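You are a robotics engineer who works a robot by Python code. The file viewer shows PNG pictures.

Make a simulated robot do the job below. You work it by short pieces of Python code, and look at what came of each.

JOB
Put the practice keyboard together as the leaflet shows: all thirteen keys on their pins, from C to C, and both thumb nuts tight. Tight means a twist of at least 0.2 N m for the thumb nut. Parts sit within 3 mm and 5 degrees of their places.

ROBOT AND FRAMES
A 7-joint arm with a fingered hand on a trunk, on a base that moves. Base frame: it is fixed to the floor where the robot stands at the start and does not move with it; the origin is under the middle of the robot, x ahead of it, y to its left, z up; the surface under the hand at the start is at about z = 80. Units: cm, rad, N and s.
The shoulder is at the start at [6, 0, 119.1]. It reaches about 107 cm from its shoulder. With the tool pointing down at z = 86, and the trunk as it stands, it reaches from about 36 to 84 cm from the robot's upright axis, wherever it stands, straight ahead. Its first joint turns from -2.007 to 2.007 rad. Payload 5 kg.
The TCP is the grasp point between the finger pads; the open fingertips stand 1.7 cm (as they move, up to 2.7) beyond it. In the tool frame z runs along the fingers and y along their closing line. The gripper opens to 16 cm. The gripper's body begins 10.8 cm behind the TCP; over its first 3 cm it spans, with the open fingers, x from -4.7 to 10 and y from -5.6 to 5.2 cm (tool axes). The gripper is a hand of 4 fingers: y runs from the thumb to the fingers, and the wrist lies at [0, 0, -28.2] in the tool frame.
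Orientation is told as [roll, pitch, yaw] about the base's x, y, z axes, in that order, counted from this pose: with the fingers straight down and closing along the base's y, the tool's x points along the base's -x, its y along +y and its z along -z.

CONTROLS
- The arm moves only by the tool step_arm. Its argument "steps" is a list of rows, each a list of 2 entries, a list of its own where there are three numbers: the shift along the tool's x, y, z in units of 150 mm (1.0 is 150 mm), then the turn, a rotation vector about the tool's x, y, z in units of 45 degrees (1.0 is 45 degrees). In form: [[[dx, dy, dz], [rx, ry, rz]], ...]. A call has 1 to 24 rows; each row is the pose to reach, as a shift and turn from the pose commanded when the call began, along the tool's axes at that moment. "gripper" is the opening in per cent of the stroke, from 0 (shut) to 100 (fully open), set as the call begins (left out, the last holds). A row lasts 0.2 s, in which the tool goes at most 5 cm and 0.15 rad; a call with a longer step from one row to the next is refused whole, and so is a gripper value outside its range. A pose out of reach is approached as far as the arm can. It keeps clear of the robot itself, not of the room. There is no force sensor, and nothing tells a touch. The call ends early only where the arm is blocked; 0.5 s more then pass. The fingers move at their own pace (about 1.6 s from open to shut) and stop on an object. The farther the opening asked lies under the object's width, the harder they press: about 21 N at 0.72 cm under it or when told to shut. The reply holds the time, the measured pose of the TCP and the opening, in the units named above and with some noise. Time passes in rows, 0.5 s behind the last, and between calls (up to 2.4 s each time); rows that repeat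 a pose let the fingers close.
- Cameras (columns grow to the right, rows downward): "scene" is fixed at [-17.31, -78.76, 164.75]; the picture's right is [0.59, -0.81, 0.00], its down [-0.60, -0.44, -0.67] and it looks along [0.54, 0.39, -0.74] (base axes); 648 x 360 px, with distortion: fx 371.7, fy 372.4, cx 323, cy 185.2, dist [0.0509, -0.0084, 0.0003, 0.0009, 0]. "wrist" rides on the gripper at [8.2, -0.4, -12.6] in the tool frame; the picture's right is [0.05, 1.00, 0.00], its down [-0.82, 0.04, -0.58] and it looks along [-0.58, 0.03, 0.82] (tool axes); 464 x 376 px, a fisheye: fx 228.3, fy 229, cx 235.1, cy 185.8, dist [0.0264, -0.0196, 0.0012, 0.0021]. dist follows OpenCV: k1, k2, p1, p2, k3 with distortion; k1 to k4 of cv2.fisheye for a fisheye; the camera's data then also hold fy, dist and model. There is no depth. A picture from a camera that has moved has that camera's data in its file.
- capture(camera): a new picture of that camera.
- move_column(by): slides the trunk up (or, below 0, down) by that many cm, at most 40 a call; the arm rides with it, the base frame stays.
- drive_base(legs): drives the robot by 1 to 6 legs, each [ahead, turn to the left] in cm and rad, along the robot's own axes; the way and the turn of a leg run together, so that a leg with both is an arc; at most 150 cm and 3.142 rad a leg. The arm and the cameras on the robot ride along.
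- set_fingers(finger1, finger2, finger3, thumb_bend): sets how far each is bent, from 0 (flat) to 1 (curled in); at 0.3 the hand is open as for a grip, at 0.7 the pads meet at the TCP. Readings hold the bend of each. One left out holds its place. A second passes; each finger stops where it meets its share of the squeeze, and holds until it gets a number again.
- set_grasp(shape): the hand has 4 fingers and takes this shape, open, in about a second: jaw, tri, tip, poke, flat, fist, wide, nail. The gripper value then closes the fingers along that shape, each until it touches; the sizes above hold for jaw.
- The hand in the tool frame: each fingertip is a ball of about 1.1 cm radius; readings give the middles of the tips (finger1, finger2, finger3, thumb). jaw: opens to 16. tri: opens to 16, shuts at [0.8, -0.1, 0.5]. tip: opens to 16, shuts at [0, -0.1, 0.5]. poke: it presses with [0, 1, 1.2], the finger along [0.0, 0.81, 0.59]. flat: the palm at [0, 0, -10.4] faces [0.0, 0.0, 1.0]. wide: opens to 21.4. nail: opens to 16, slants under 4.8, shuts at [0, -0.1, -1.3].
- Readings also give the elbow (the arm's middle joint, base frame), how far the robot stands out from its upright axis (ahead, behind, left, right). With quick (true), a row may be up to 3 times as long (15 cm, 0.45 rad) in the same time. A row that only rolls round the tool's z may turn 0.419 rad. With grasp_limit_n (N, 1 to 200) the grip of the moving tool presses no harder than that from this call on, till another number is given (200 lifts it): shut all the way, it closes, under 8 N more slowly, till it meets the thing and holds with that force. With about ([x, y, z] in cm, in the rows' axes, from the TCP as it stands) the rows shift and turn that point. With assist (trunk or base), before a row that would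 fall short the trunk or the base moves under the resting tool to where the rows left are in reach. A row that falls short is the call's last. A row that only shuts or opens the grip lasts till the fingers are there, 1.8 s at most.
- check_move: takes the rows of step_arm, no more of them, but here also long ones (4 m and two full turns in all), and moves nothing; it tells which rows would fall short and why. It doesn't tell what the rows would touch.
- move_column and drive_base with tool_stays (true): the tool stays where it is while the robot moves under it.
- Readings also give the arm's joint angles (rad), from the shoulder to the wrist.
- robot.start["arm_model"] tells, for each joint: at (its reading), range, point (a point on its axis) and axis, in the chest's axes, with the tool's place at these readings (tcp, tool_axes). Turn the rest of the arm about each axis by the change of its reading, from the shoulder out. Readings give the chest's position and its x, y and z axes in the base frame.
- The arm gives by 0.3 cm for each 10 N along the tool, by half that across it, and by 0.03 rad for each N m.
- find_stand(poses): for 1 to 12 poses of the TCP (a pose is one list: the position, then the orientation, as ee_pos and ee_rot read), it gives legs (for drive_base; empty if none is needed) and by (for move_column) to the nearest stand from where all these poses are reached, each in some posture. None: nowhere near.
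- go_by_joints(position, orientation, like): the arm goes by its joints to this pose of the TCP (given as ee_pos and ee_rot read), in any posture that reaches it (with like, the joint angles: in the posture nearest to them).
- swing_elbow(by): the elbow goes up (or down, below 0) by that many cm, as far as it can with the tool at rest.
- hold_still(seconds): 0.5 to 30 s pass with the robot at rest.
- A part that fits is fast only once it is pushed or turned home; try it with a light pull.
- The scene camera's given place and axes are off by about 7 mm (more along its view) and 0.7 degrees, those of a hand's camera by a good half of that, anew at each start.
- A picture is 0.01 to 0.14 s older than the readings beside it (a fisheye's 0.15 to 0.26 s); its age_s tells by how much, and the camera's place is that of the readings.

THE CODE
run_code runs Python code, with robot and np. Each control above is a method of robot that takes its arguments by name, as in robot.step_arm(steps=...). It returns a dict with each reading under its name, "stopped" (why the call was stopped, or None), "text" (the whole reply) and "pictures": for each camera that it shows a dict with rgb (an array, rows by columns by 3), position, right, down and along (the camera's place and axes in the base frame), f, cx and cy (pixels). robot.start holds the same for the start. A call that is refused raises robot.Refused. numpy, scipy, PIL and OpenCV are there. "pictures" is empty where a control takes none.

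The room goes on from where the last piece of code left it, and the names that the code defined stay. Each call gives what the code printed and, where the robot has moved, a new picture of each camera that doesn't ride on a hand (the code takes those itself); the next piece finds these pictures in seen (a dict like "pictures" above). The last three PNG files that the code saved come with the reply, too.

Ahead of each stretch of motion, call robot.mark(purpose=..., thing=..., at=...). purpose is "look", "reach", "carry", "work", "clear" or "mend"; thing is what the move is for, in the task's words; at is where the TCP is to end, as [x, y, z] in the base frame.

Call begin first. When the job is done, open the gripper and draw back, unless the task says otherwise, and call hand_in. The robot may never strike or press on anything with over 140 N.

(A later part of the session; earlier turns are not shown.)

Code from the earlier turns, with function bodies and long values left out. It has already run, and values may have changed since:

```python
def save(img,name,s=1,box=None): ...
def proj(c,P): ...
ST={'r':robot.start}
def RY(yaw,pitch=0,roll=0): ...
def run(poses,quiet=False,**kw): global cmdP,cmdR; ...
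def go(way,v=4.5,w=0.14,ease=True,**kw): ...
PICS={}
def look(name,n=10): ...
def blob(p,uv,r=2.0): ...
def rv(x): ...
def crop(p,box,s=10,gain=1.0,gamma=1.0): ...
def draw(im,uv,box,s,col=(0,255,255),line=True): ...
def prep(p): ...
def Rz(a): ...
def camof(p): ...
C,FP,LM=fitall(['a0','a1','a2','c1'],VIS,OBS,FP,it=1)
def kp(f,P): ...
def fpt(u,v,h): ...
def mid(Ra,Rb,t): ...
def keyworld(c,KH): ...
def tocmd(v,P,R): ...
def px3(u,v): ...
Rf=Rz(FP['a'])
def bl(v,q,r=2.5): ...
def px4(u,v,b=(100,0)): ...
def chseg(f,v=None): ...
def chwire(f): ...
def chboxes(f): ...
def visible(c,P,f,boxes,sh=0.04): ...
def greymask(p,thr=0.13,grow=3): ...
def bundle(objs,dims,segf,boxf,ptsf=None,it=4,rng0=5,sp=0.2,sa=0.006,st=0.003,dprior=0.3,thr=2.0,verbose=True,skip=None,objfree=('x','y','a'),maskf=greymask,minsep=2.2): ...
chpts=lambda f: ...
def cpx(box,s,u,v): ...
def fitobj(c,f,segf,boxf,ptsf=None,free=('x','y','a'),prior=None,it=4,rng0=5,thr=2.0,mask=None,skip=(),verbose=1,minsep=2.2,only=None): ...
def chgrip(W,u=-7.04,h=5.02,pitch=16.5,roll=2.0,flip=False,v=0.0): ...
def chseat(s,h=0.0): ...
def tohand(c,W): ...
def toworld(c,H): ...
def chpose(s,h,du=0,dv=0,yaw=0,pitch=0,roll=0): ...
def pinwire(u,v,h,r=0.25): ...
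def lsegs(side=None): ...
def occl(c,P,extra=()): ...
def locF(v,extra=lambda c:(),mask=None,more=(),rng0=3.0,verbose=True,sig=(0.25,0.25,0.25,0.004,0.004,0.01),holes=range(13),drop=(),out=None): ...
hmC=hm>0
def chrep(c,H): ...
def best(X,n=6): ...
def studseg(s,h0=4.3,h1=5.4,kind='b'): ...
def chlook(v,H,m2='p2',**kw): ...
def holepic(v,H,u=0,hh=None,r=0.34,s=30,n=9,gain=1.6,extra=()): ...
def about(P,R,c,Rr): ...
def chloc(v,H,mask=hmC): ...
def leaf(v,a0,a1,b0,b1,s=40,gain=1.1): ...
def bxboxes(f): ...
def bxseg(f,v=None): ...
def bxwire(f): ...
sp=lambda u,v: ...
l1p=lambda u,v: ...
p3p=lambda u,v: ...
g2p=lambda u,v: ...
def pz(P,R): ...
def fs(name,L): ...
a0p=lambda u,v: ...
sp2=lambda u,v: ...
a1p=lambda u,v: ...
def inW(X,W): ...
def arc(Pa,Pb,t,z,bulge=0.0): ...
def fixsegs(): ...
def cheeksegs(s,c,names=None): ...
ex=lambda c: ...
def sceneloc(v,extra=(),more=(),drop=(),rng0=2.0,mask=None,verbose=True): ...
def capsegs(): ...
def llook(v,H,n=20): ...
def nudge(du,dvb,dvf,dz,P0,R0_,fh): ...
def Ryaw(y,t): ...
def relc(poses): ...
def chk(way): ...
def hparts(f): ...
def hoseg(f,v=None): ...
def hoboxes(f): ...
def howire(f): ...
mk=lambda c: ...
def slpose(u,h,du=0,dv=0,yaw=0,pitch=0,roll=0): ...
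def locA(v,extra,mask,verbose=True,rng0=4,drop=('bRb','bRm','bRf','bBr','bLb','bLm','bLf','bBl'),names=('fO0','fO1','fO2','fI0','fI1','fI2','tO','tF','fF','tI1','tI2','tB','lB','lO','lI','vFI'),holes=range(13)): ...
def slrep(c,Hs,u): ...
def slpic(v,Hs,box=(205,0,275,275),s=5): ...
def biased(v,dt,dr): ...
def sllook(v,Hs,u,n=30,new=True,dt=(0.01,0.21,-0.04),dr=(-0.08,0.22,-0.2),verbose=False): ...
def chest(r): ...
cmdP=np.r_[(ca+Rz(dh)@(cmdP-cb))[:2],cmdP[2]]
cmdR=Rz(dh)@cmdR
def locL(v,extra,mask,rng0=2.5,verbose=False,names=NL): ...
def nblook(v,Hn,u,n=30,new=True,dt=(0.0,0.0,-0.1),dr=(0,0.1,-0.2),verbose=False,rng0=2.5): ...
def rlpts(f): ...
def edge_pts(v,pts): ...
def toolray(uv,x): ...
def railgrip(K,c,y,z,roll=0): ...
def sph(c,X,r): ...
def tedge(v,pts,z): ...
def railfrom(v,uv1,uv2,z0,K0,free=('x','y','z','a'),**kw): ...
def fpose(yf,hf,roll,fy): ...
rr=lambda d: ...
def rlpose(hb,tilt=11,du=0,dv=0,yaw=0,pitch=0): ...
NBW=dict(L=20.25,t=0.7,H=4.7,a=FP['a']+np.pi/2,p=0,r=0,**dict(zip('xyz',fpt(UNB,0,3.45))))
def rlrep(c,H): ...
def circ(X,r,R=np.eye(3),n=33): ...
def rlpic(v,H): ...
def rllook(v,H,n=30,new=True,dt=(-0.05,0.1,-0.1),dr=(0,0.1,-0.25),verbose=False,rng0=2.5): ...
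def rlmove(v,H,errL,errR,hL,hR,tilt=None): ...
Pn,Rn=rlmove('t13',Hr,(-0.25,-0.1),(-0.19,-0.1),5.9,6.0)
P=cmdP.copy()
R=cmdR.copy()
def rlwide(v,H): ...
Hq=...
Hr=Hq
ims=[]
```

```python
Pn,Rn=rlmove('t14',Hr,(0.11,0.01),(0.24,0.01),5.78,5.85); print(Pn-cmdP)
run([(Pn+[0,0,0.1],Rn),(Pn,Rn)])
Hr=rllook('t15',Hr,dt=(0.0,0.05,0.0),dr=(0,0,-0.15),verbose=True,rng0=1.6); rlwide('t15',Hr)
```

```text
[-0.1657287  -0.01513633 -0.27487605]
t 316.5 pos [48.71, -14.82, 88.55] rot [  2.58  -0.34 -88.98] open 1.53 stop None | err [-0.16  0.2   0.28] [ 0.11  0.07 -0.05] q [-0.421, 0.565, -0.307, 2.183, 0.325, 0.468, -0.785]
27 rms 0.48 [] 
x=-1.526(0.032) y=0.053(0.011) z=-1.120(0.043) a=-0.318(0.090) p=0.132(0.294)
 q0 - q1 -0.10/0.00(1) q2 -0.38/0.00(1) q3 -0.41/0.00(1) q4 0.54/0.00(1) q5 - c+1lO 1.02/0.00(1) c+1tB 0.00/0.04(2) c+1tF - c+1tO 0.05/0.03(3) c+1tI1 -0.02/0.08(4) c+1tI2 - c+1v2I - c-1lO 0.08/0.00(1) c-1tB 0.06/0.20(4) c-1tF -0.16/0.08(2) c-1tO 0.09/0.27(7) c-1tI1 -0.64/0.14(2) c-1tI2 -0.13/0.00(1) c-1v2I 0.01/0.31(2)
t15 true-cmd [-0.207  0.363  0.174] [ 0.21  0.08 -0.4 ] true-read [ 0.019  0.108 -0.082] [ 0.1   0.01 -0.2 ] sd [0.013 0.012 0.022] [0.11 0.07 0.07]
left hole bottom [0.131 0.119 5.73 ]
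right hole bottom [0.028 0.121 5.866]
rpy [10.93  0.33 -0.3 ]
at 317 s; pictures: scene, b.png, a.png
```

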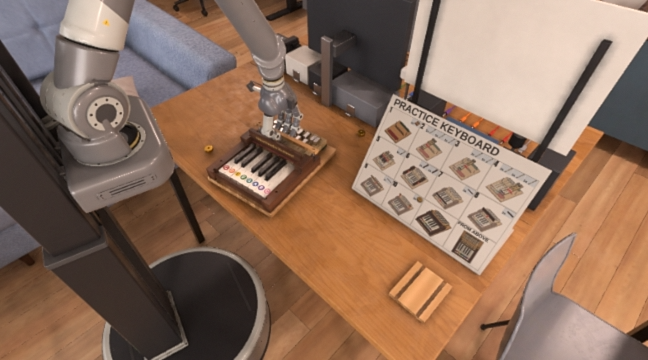

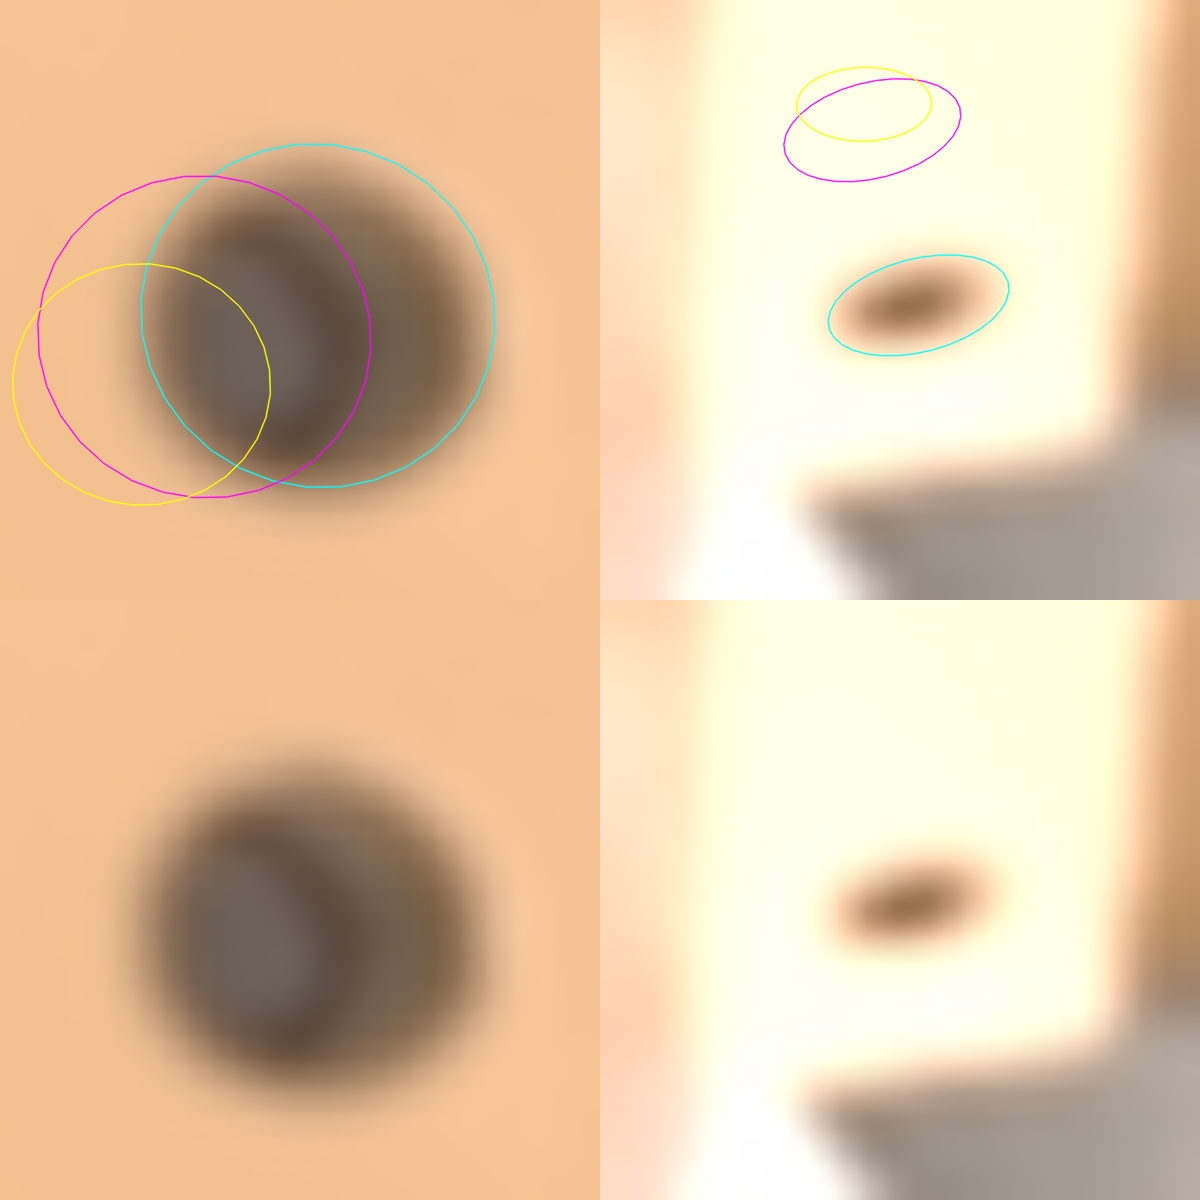

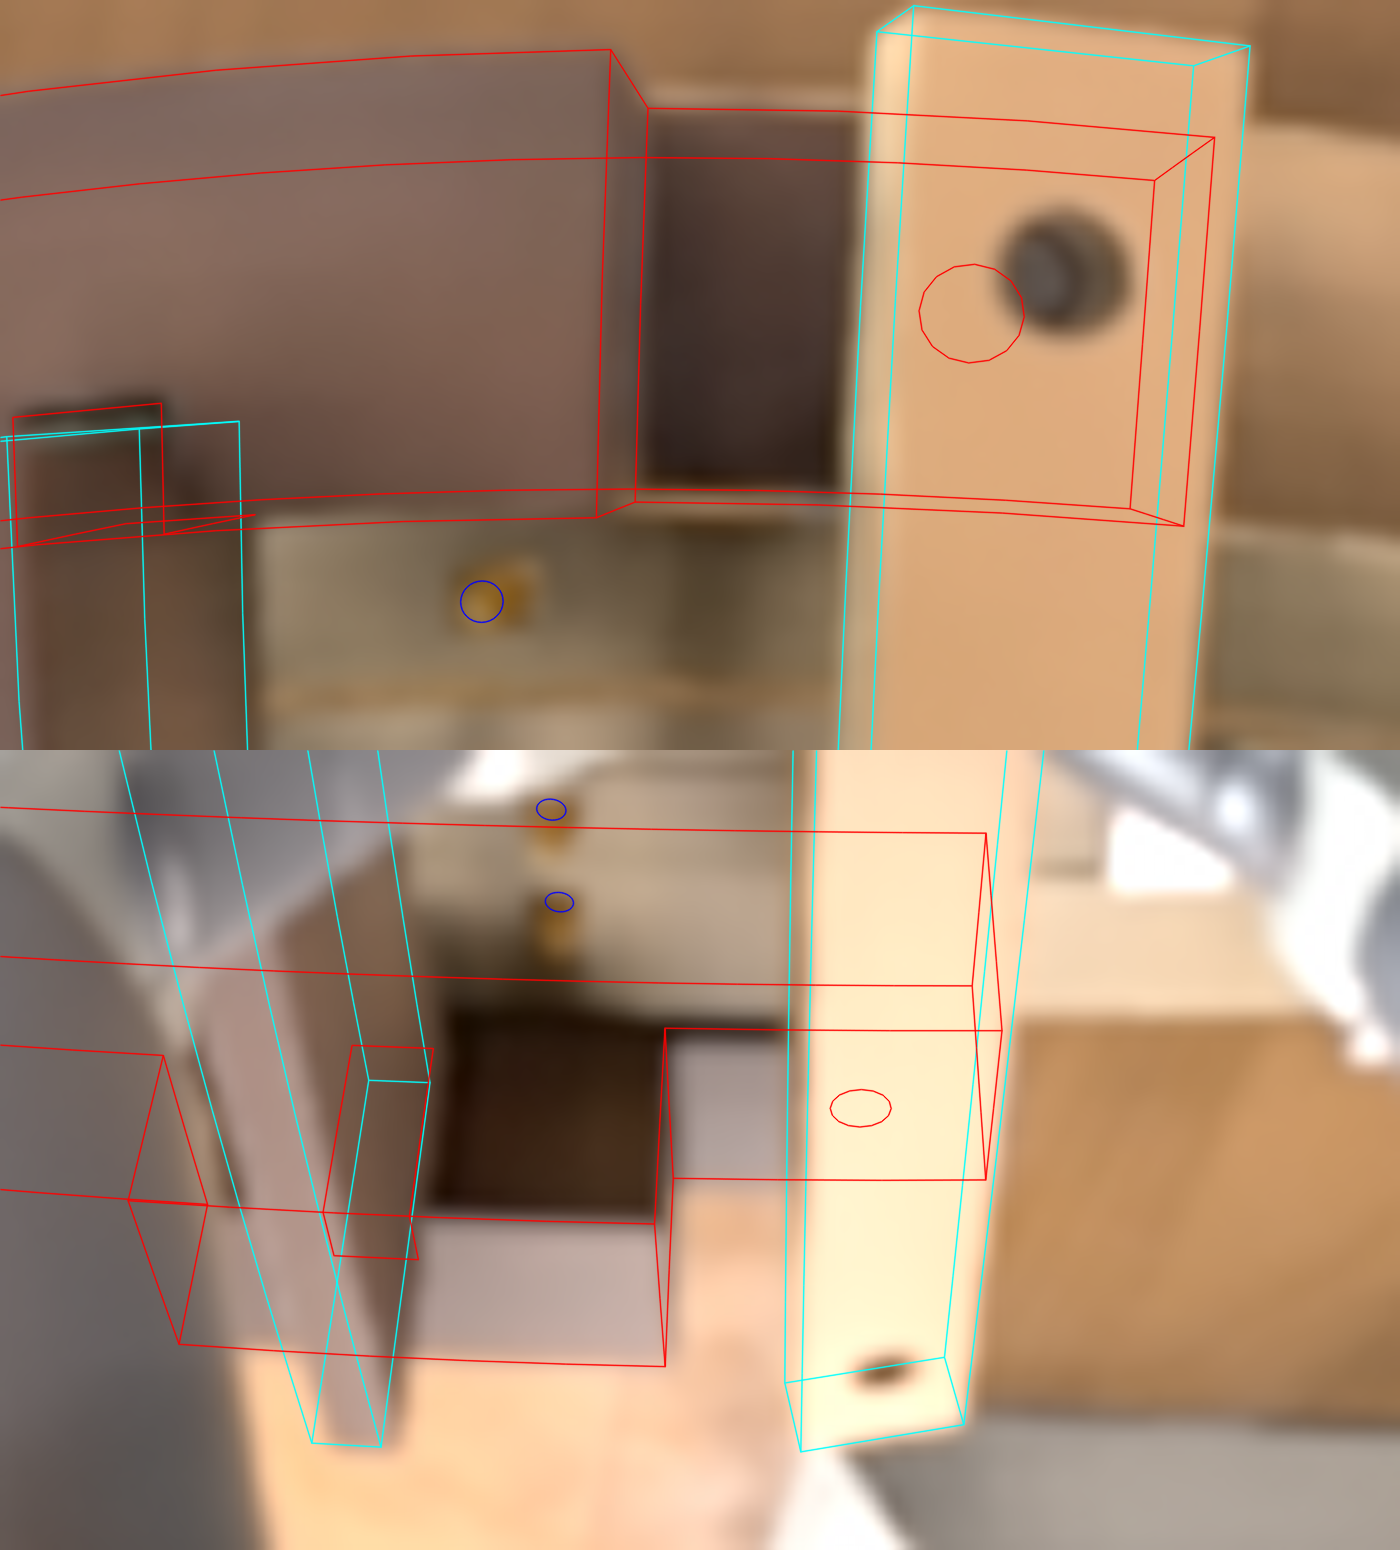

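```python
P=cmdP.copy(); R=cmdR.copy()
run([(P+Rf@[-0.01,-0.03,-0.2],R),(P+Rf@[-0.03,-0.04,-0.45],R),(P+Rf@[-0.05,-0.04,-0.62],R)]); print(ST['r']['fingertips'])
Hr=rllook('t16',Hr,dt=(0.0,0.08,-0.03),dr=(0,0,-0.15),verbose=False,rng0=1.8); rlwide('t16',Hr)
print([np.round(blob(PICS[v],px3(686,831),3.5),2) for v in ('t14','t15','t16')])
```

```text
t 317.5 pos [48.77, -14.74, 88.23] rot [  2.35  -0.34 -88.98] open 1.51 stop None | err [-0.05  0.33  0.58] [ 0.1   0.3  -0.05] q [-0.421, 0.578, -0.305, 2.176, 0.325, 0.468, -0.784]
[[3.04, 1.62, 0.59], [0.02, 1.59, 0.61], [-2.95, 1.65, 0.6], [-0.02, -1.98, 0.42]]
26 rms 0.50 [] 
x=-1.524(0.032) y=0.056(0.012) z=-1.118(0.042) a=-0.321(0.096) p=0.128(0.293)
t16 true-cmd [-0.101  0.387  0.362] [ 0.12  0.31 -0.32] true-read [-0.06   0.068 -0.092] [ 0.02  0.01 -0.12] sd [0.014 0.009 0.018] [0.06 0.07 0.08]
left hole bottom [0.167 0.102 5.287]
right hole bottom [0.096 0.105 5.454]
rpy [11.16  0.42 -0.23]
[array([228.01, 276.67]), array([228.  , 276.68]), array([228.21, 276.67])]
at 318 s; pictures: scene, b.png, a.png
```

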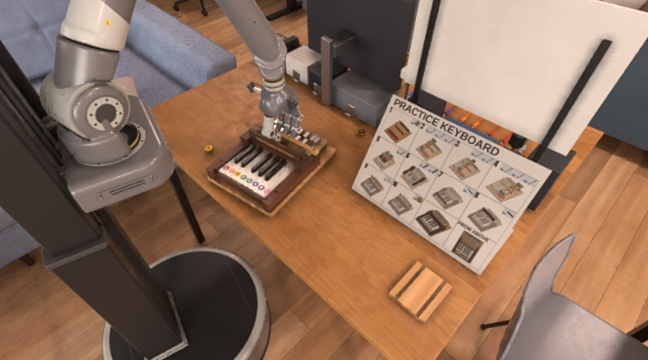

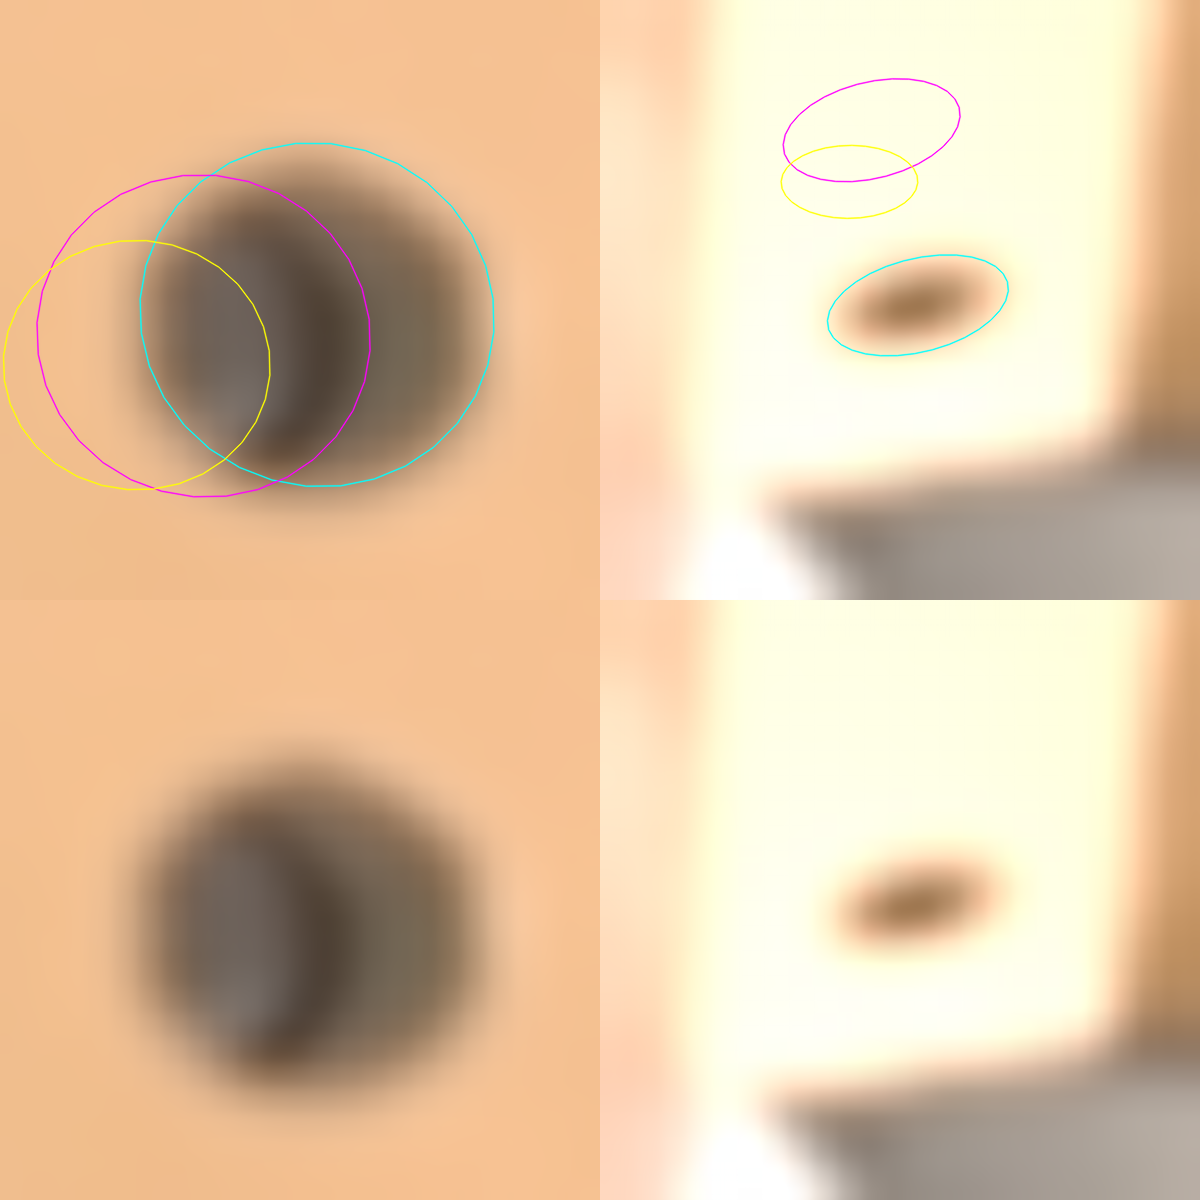

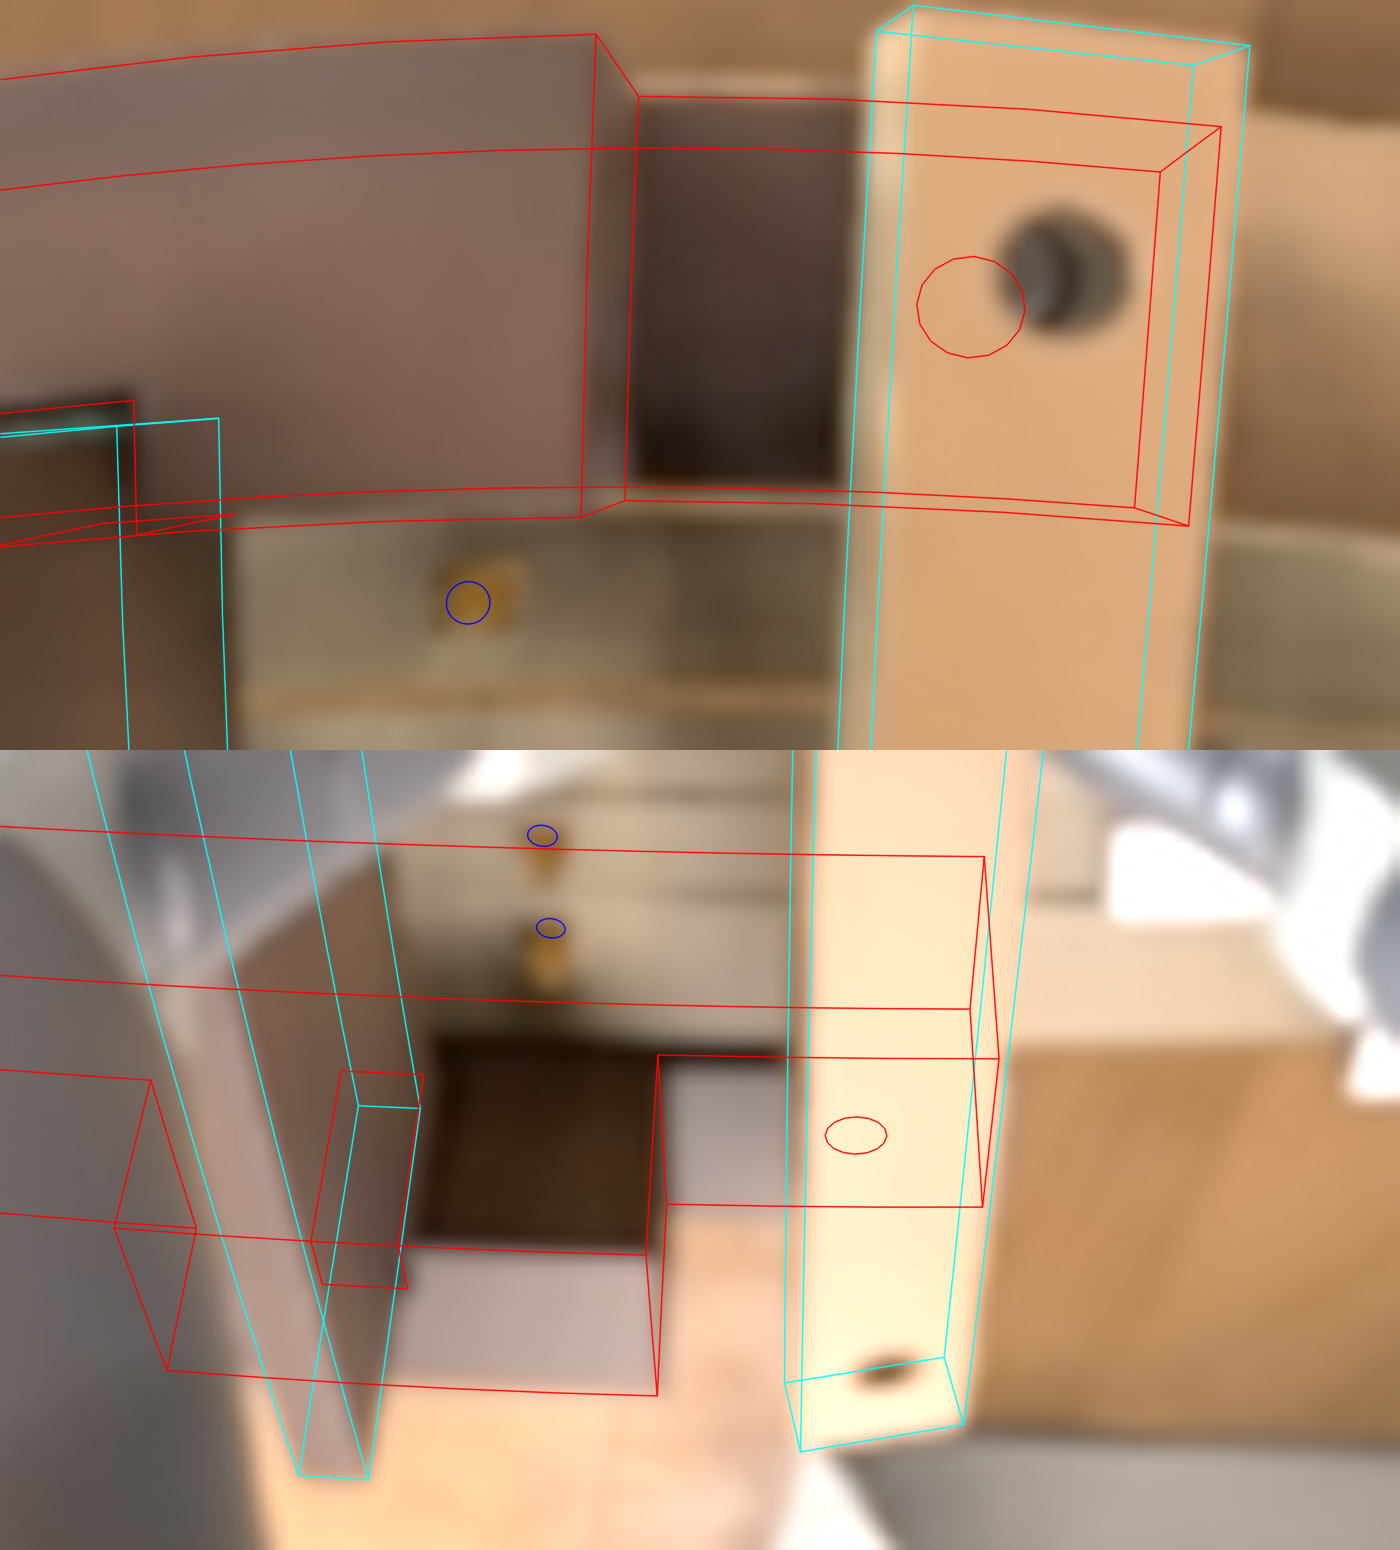

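```python
c=C['t16']; Rw,ow=keyworld(c,Hr); P=cmdP.copy(); R=cmdR.copy()
A=P+(ow+Rw@[10.86,0,0]-c['tP'])
Rr=rv(Rw[:,0]*np.radians(1.8))@rv(Rf[:,0]*np.radians(0.5))
Pn,Rn=about(P,R,A,Rr); Pn=Pn+[0,0,0.12]+Rf@[-0.03,0,0]; print(Pn-P)
run([(Pn,Rn)])
Hr=rllook('t17',Hr,dt=(-0.05,0.08,-0.08),dr=(0,0,-0.15),verbose=False,rng0=1.8); rlwide('t17',Hr)
print([np.round(blob(PICS[v],px3(686,831),3.5),2) for v in ('t15','t16','t17')])
```

```text
[ 0.00280981 -0.0101483   0.03798243]
t 318.0 pos [48.81, -14.65, 88.06] rot [  0.8    0.17 -89.04] open 1.51 stop None | err [-0.01  0.43  0.38] [ 0.1   0.05 -0.09] q [-0.428, 0.592, -0.316, 2.154, 0.3, 0.513, -0.78]
27 rms 0.42 [] 
x=-1.522(0.032) y=0.051(0.012) z=-1.111(0.043) a=-0.366(0.098) p=0.180(0.298)
t17 true-cmd [-0.15   0.361  0.188] [ 0.07  0.04 -0.54] true-read [-0.078 -0.082 -0.022] [-0.03 -0.01 -0.3 ] sd [0.02  0.011 0.019] [0.07 0.07 0.11]
left hole bottom [0.142 0.077 5.222]
right hole bottom [-0.036  0.079  5.237]
rpy [ 1.269e+01 -1.000e-02 -4.700e-01]
[array([228.  , 276.68]), array([228.21, 276.67]), array([228.16, 276.72])]
at 318 s; pictures: scene, b.png, a.png
```

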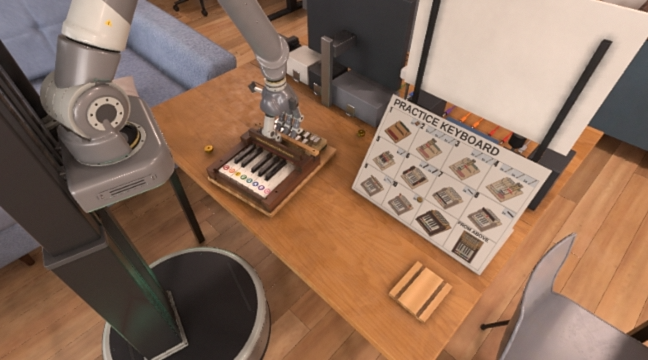

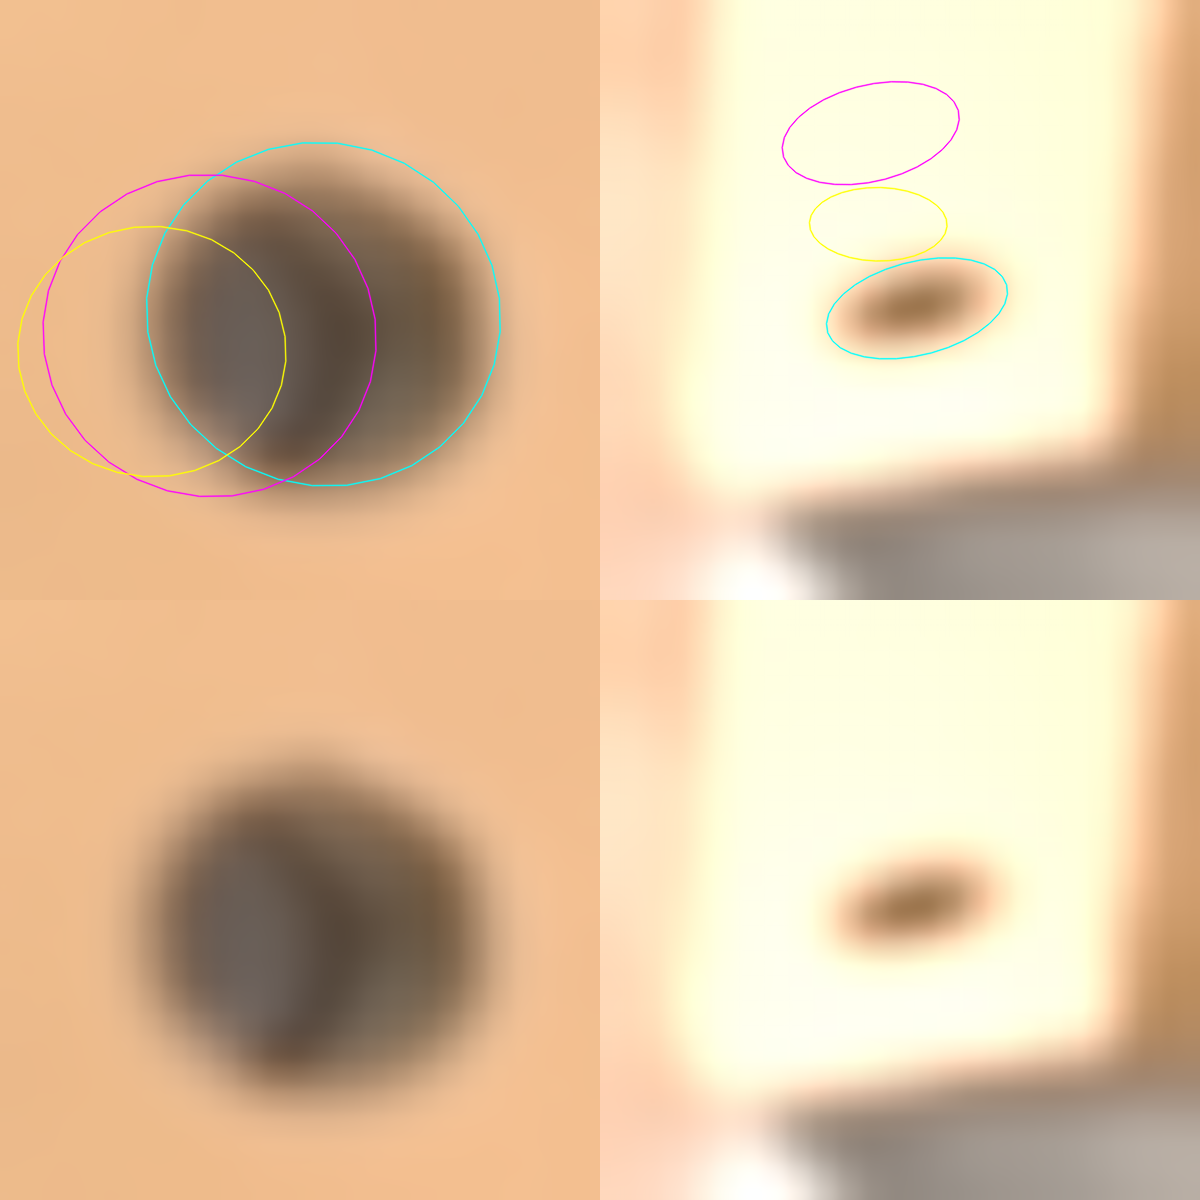

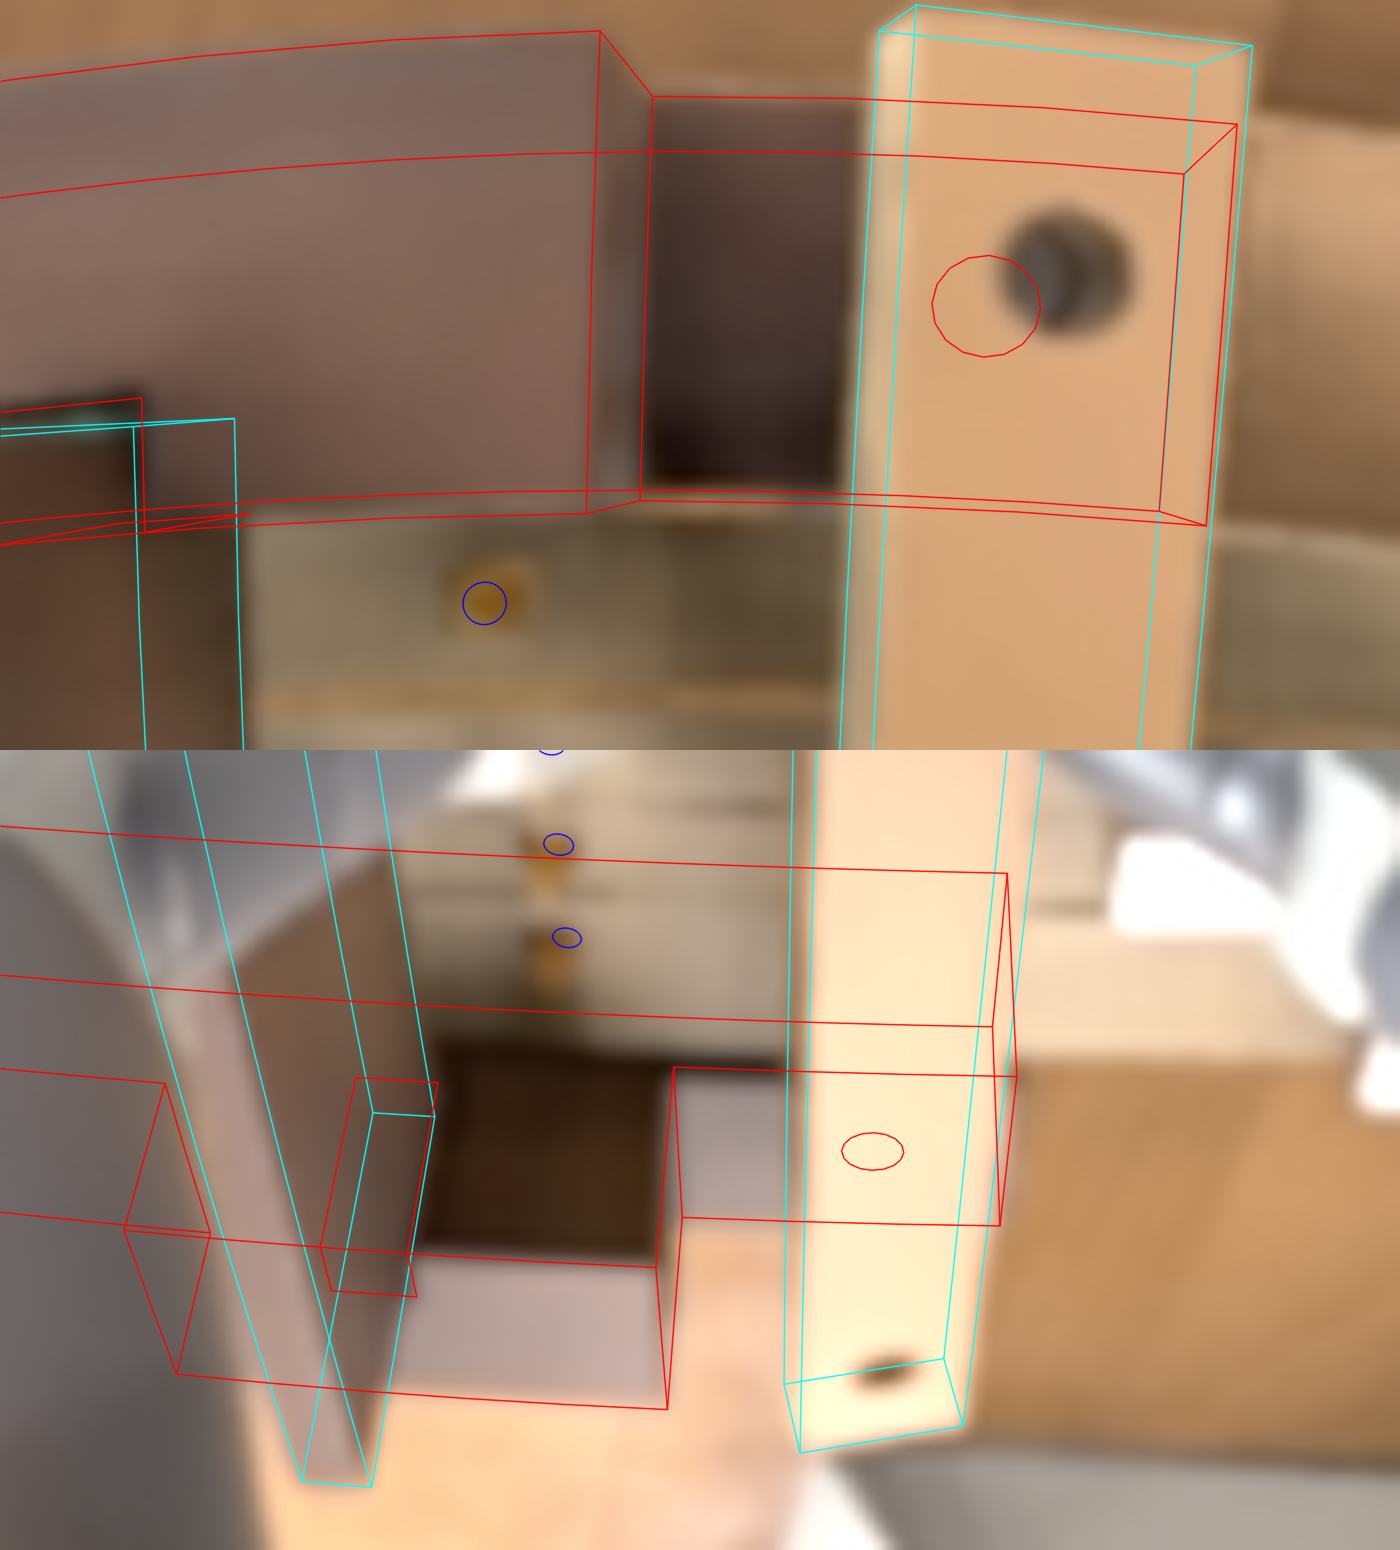

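```python
P=cmdP.copy(); R=cmdR.copy()
robot.mark(purpose='clear',thing='rail',at=[float(x) for x in P+[0,0,5]])
b=Rf@np.array([0.1,0,0])
run([(P,R),(P+b+[0,0,0.1],R),(P+b+[0,0,0.8],R),(P+b+[0,0.2,2.6],R),(P+[0,0.8,5.0],R)],gripper=14.5)
p=look('t18',24); prep(p); biased('t18',np.array([0,0.05,-0.05]),np.array([0,0,-0.15]))
RW=dict(Hr,a=FP['a']+np.pi/2,p=0,r=0,**dict(zip('xyz',fpt(FP['us'],0,3.12))))
c=locL('t18',lambda c:[(RW,bxboxes(RW)),(NBW,bxboxes(NBW))],hmC,rng0=1.8)
box=np.array([130,0,300,260]); im=crop(c,box,6,1.5,0.75); im2=im.copy()
for w in bxwire(RW)+bxwire(NBW): draw(im,proj(c,w),box,6)
for w in chwire(chseat(1))+chwire(chseat(-1)): draw(im,proj(c,w),box,6,(255,0,0))
for e in (1,-1): draw(im,proj(c,circ(fpt(FP['us'],e*FP['vs'],5.65),0.3)),box,6,(255,255,0))
save(np.hstack([im,im2])[:,:1990],'a.png')
```

```text
t 320.1 pos [48.63, -14.08, 93.04] rot [  0.92   0.11 -89.04] open 2.43 stop None | err [-0.19  0.2   0.36] [ 0.05 -0.07 -0.09] q [-0.506, 0.475, -0.386, 2.168, 0.19, 0.628, -0.724]
t18 true-cmd [-0.268  0.288  0.253] [ 0.02 -0.05 -0.39] true-read [-0.069  0.047 -0.106] [-0.02  0.02 -0.15] sd [0.015 0.016 0.026] [0.07 0.07 0.06]
at 320 s; pictures: scene, a.png
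```

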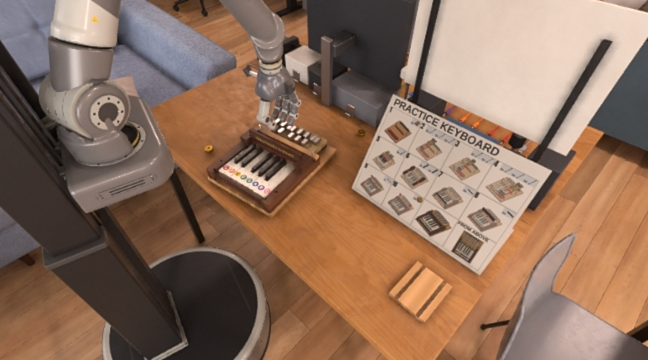

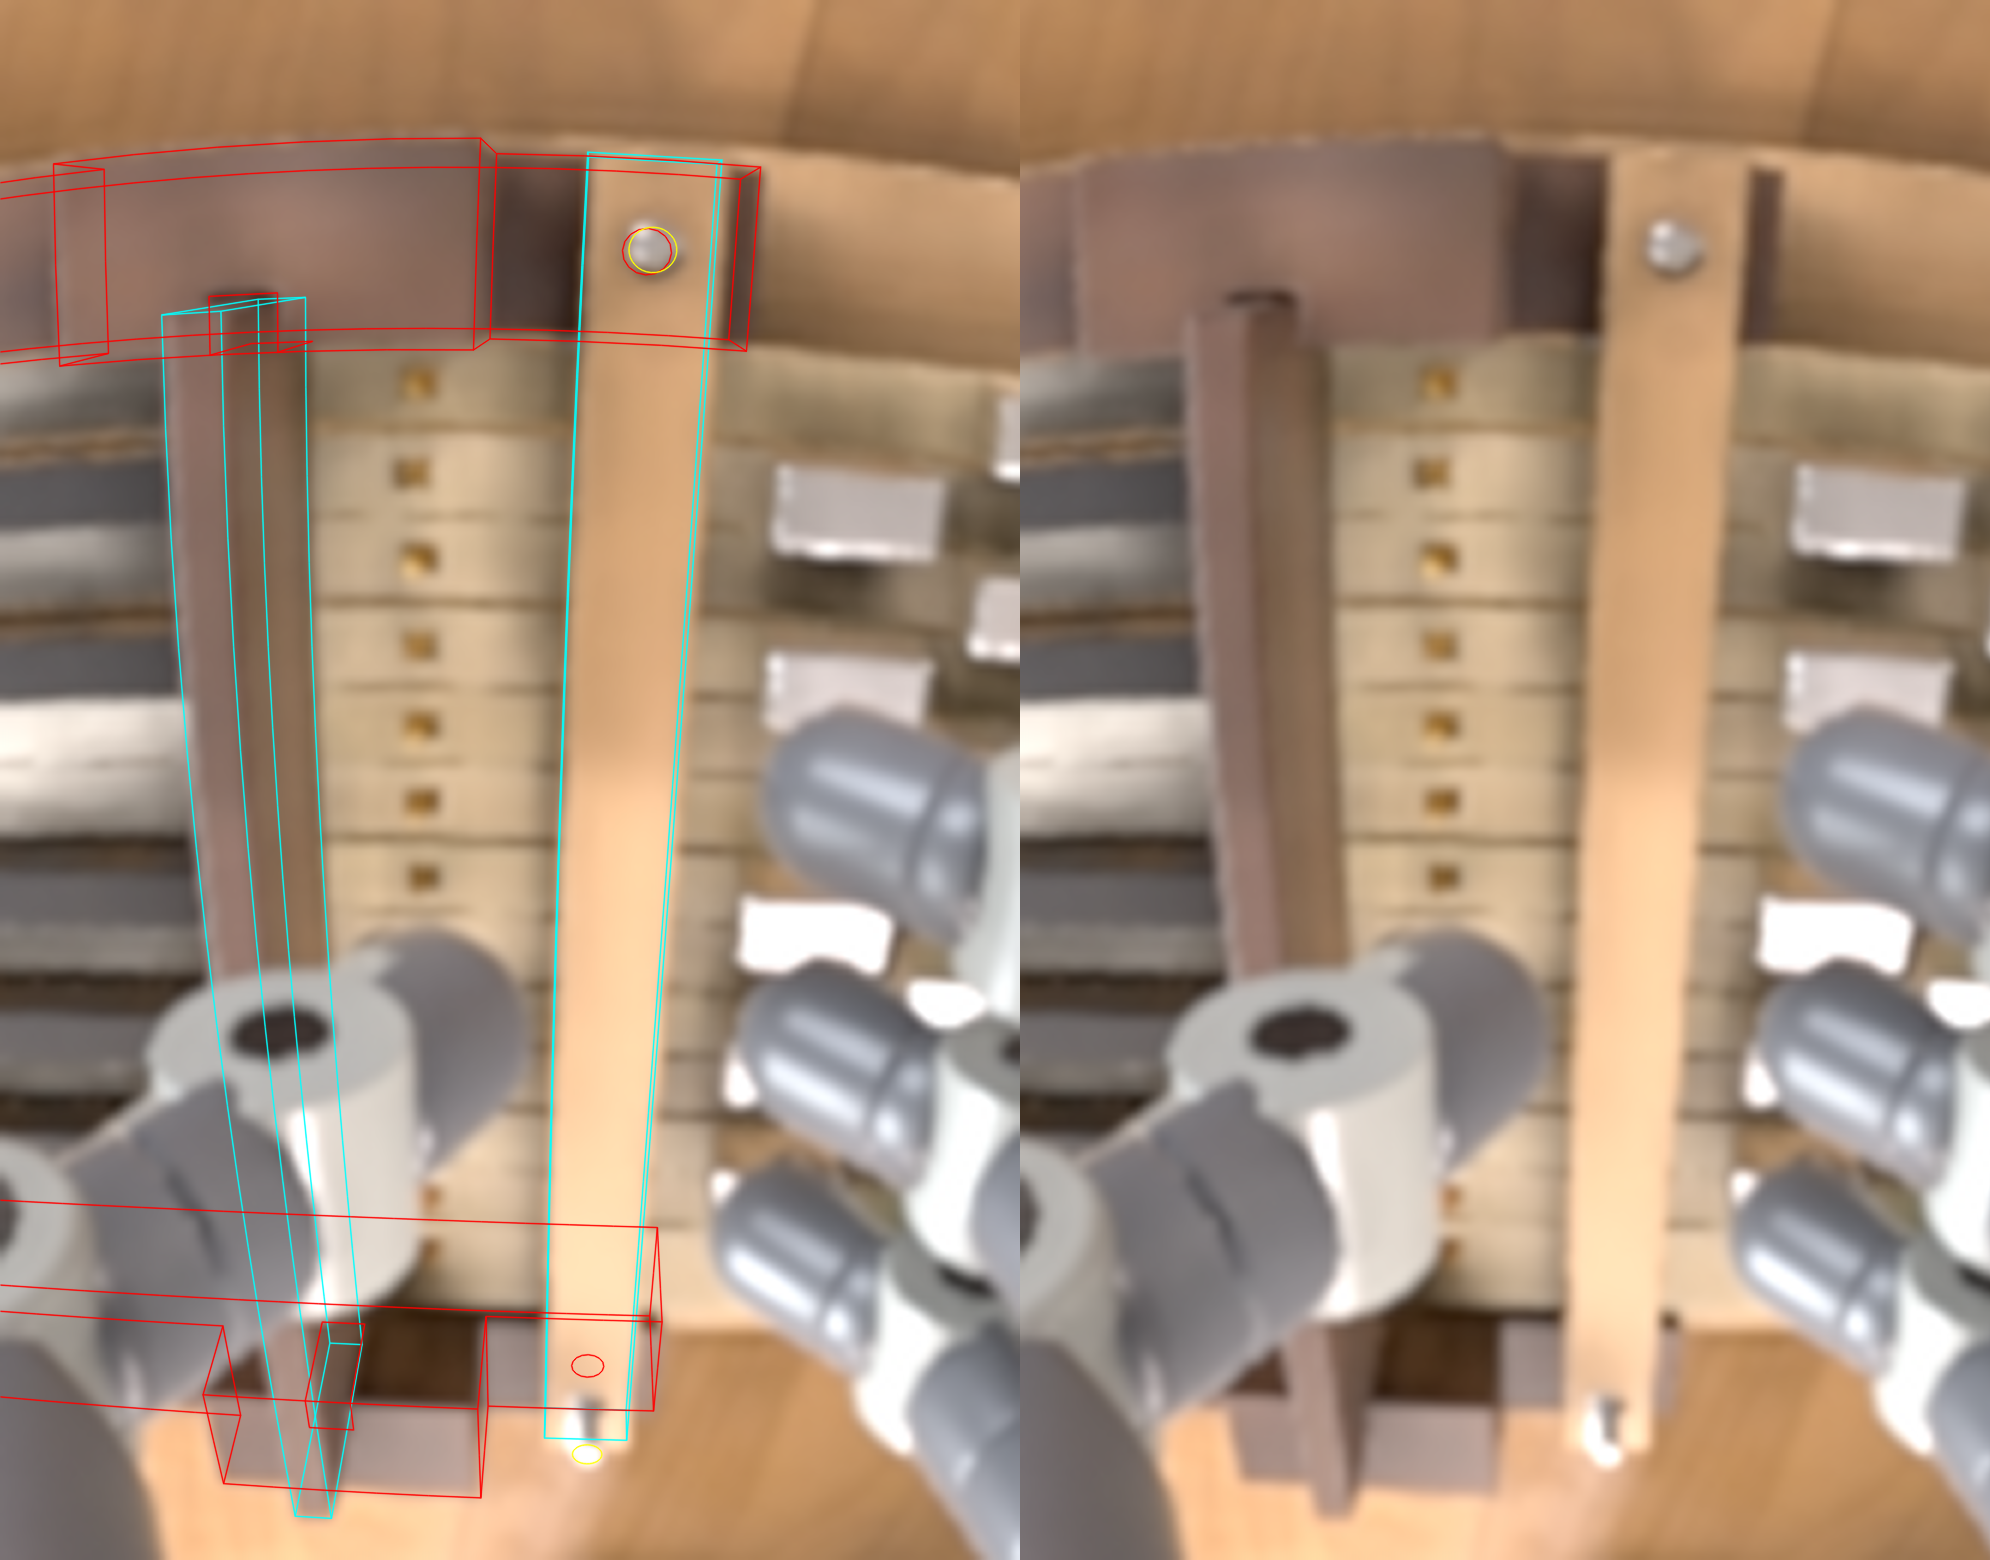

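```python
robot.mark(purpose='reach',thing='thumb nut',at=[34.9,5.6,81.7])
r=robot.set_grasp(shape='tip'); ST['r']=r; print(r['text'])
p=look('u0',10); save(p['rgb'],'a.png',3)
```

```text
time: 321.0
ee_pos: [48.74, -14.01, 93.13]
ee_rot: [0.014, 0.002, -1.554]
opening: 15.91
shape: tip
bend: [0.11, 0.31, 0.1, 0.31]
fingertips: [[2.97, 11.48, -0.75], [0.01, 8.83, 0.7], [-2.98, 11.46, -0.68], [0.0, -8.94, 0.6]]
joint angles: [-0.504, 0.475, -0.386, 2.166, 0.187, 0.634, -0.726]
elbow: [26.9, -2.79, 152.63]
trunk travel left (down, up): [-80.9, 18.1]
robot x, y, heading: [0.34, -1.49, -0.403]
stands out: [62.8, 30.2, 34.5, 34.5]
chest position: [0.36, -1.34, 119.86]
chest axes: [[0.9192, -0.3937, 0.0], [0.3937, 0.9192, -0.0001], [0.0001, 0.0001, 1.0]]
at 321 s; pictures: scene, a.png
```

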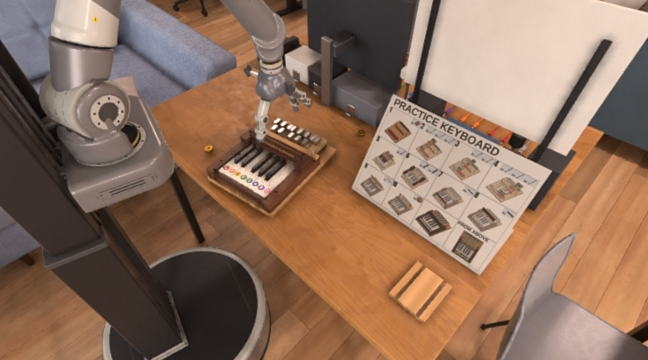

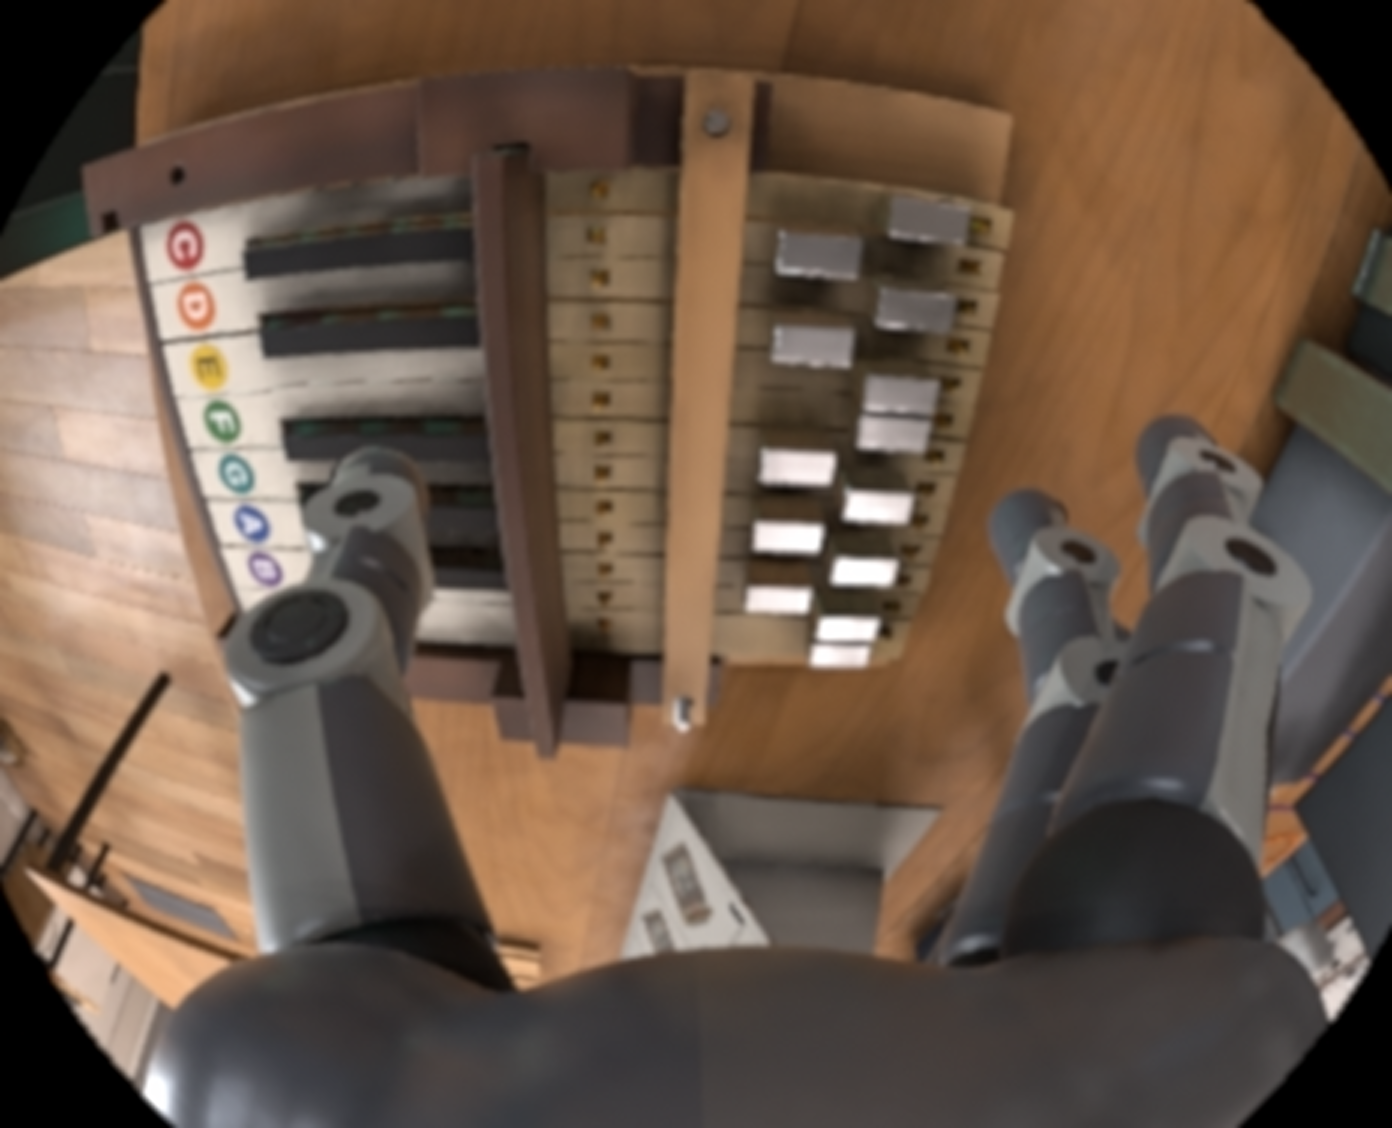

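```python
R=cmdR.copy(); Rn=RY(360.6); Ph=np.array([34.85+0.25,5.84-0.35,84.5])
way=[(np.array([45.5,-8.0,93.0]),mid(R,Rn,0.36)),(np.array([40.0,0.0,92.3]),mid(R,Rn,0.72)),(np.array([36.0,4.6,88.5]),mid(R,Rn,0.97)),(Ph,Rn)]
if chk(way+[(Ph+[0,0,-3],Rn)]):
    go(way,v=3.2,gripper=29)
    p=look('u1',20); prep(p); C['u1']=camof(p); print(p['tips'],ST['r']['bend']); save(p['rgb'],'a.png',3)
```

```text
every row is in reach
fingertips at the last pose, as now bent (base frame): [[31.8, 17.3, 82.6], [34.9, 14.7, 81.2], [37.8, 17.3, 82.6], [35.0, -3.1, 81.2]]
t 324.3 pos [34.93, 5.72, 84.95] rot [-0.06  0.11  0.63] open 4.67 stop None | err [-0.17  0.23  0.45] [-0.06  0.11  0.03] q [-0.726, 0.515, -0.002, 2.522, -0.044, 0.122, -1.281]
[[ 3.01 12.5  -1.47]
 [-0.08  3.4   0.63]
 [-3.04 12.47 -1.55]
 [-0.02 -3.59  0.41]] [0.01, 0.58, 0.01, 0.58]
at 324 s; pictures: scene, a.png
```

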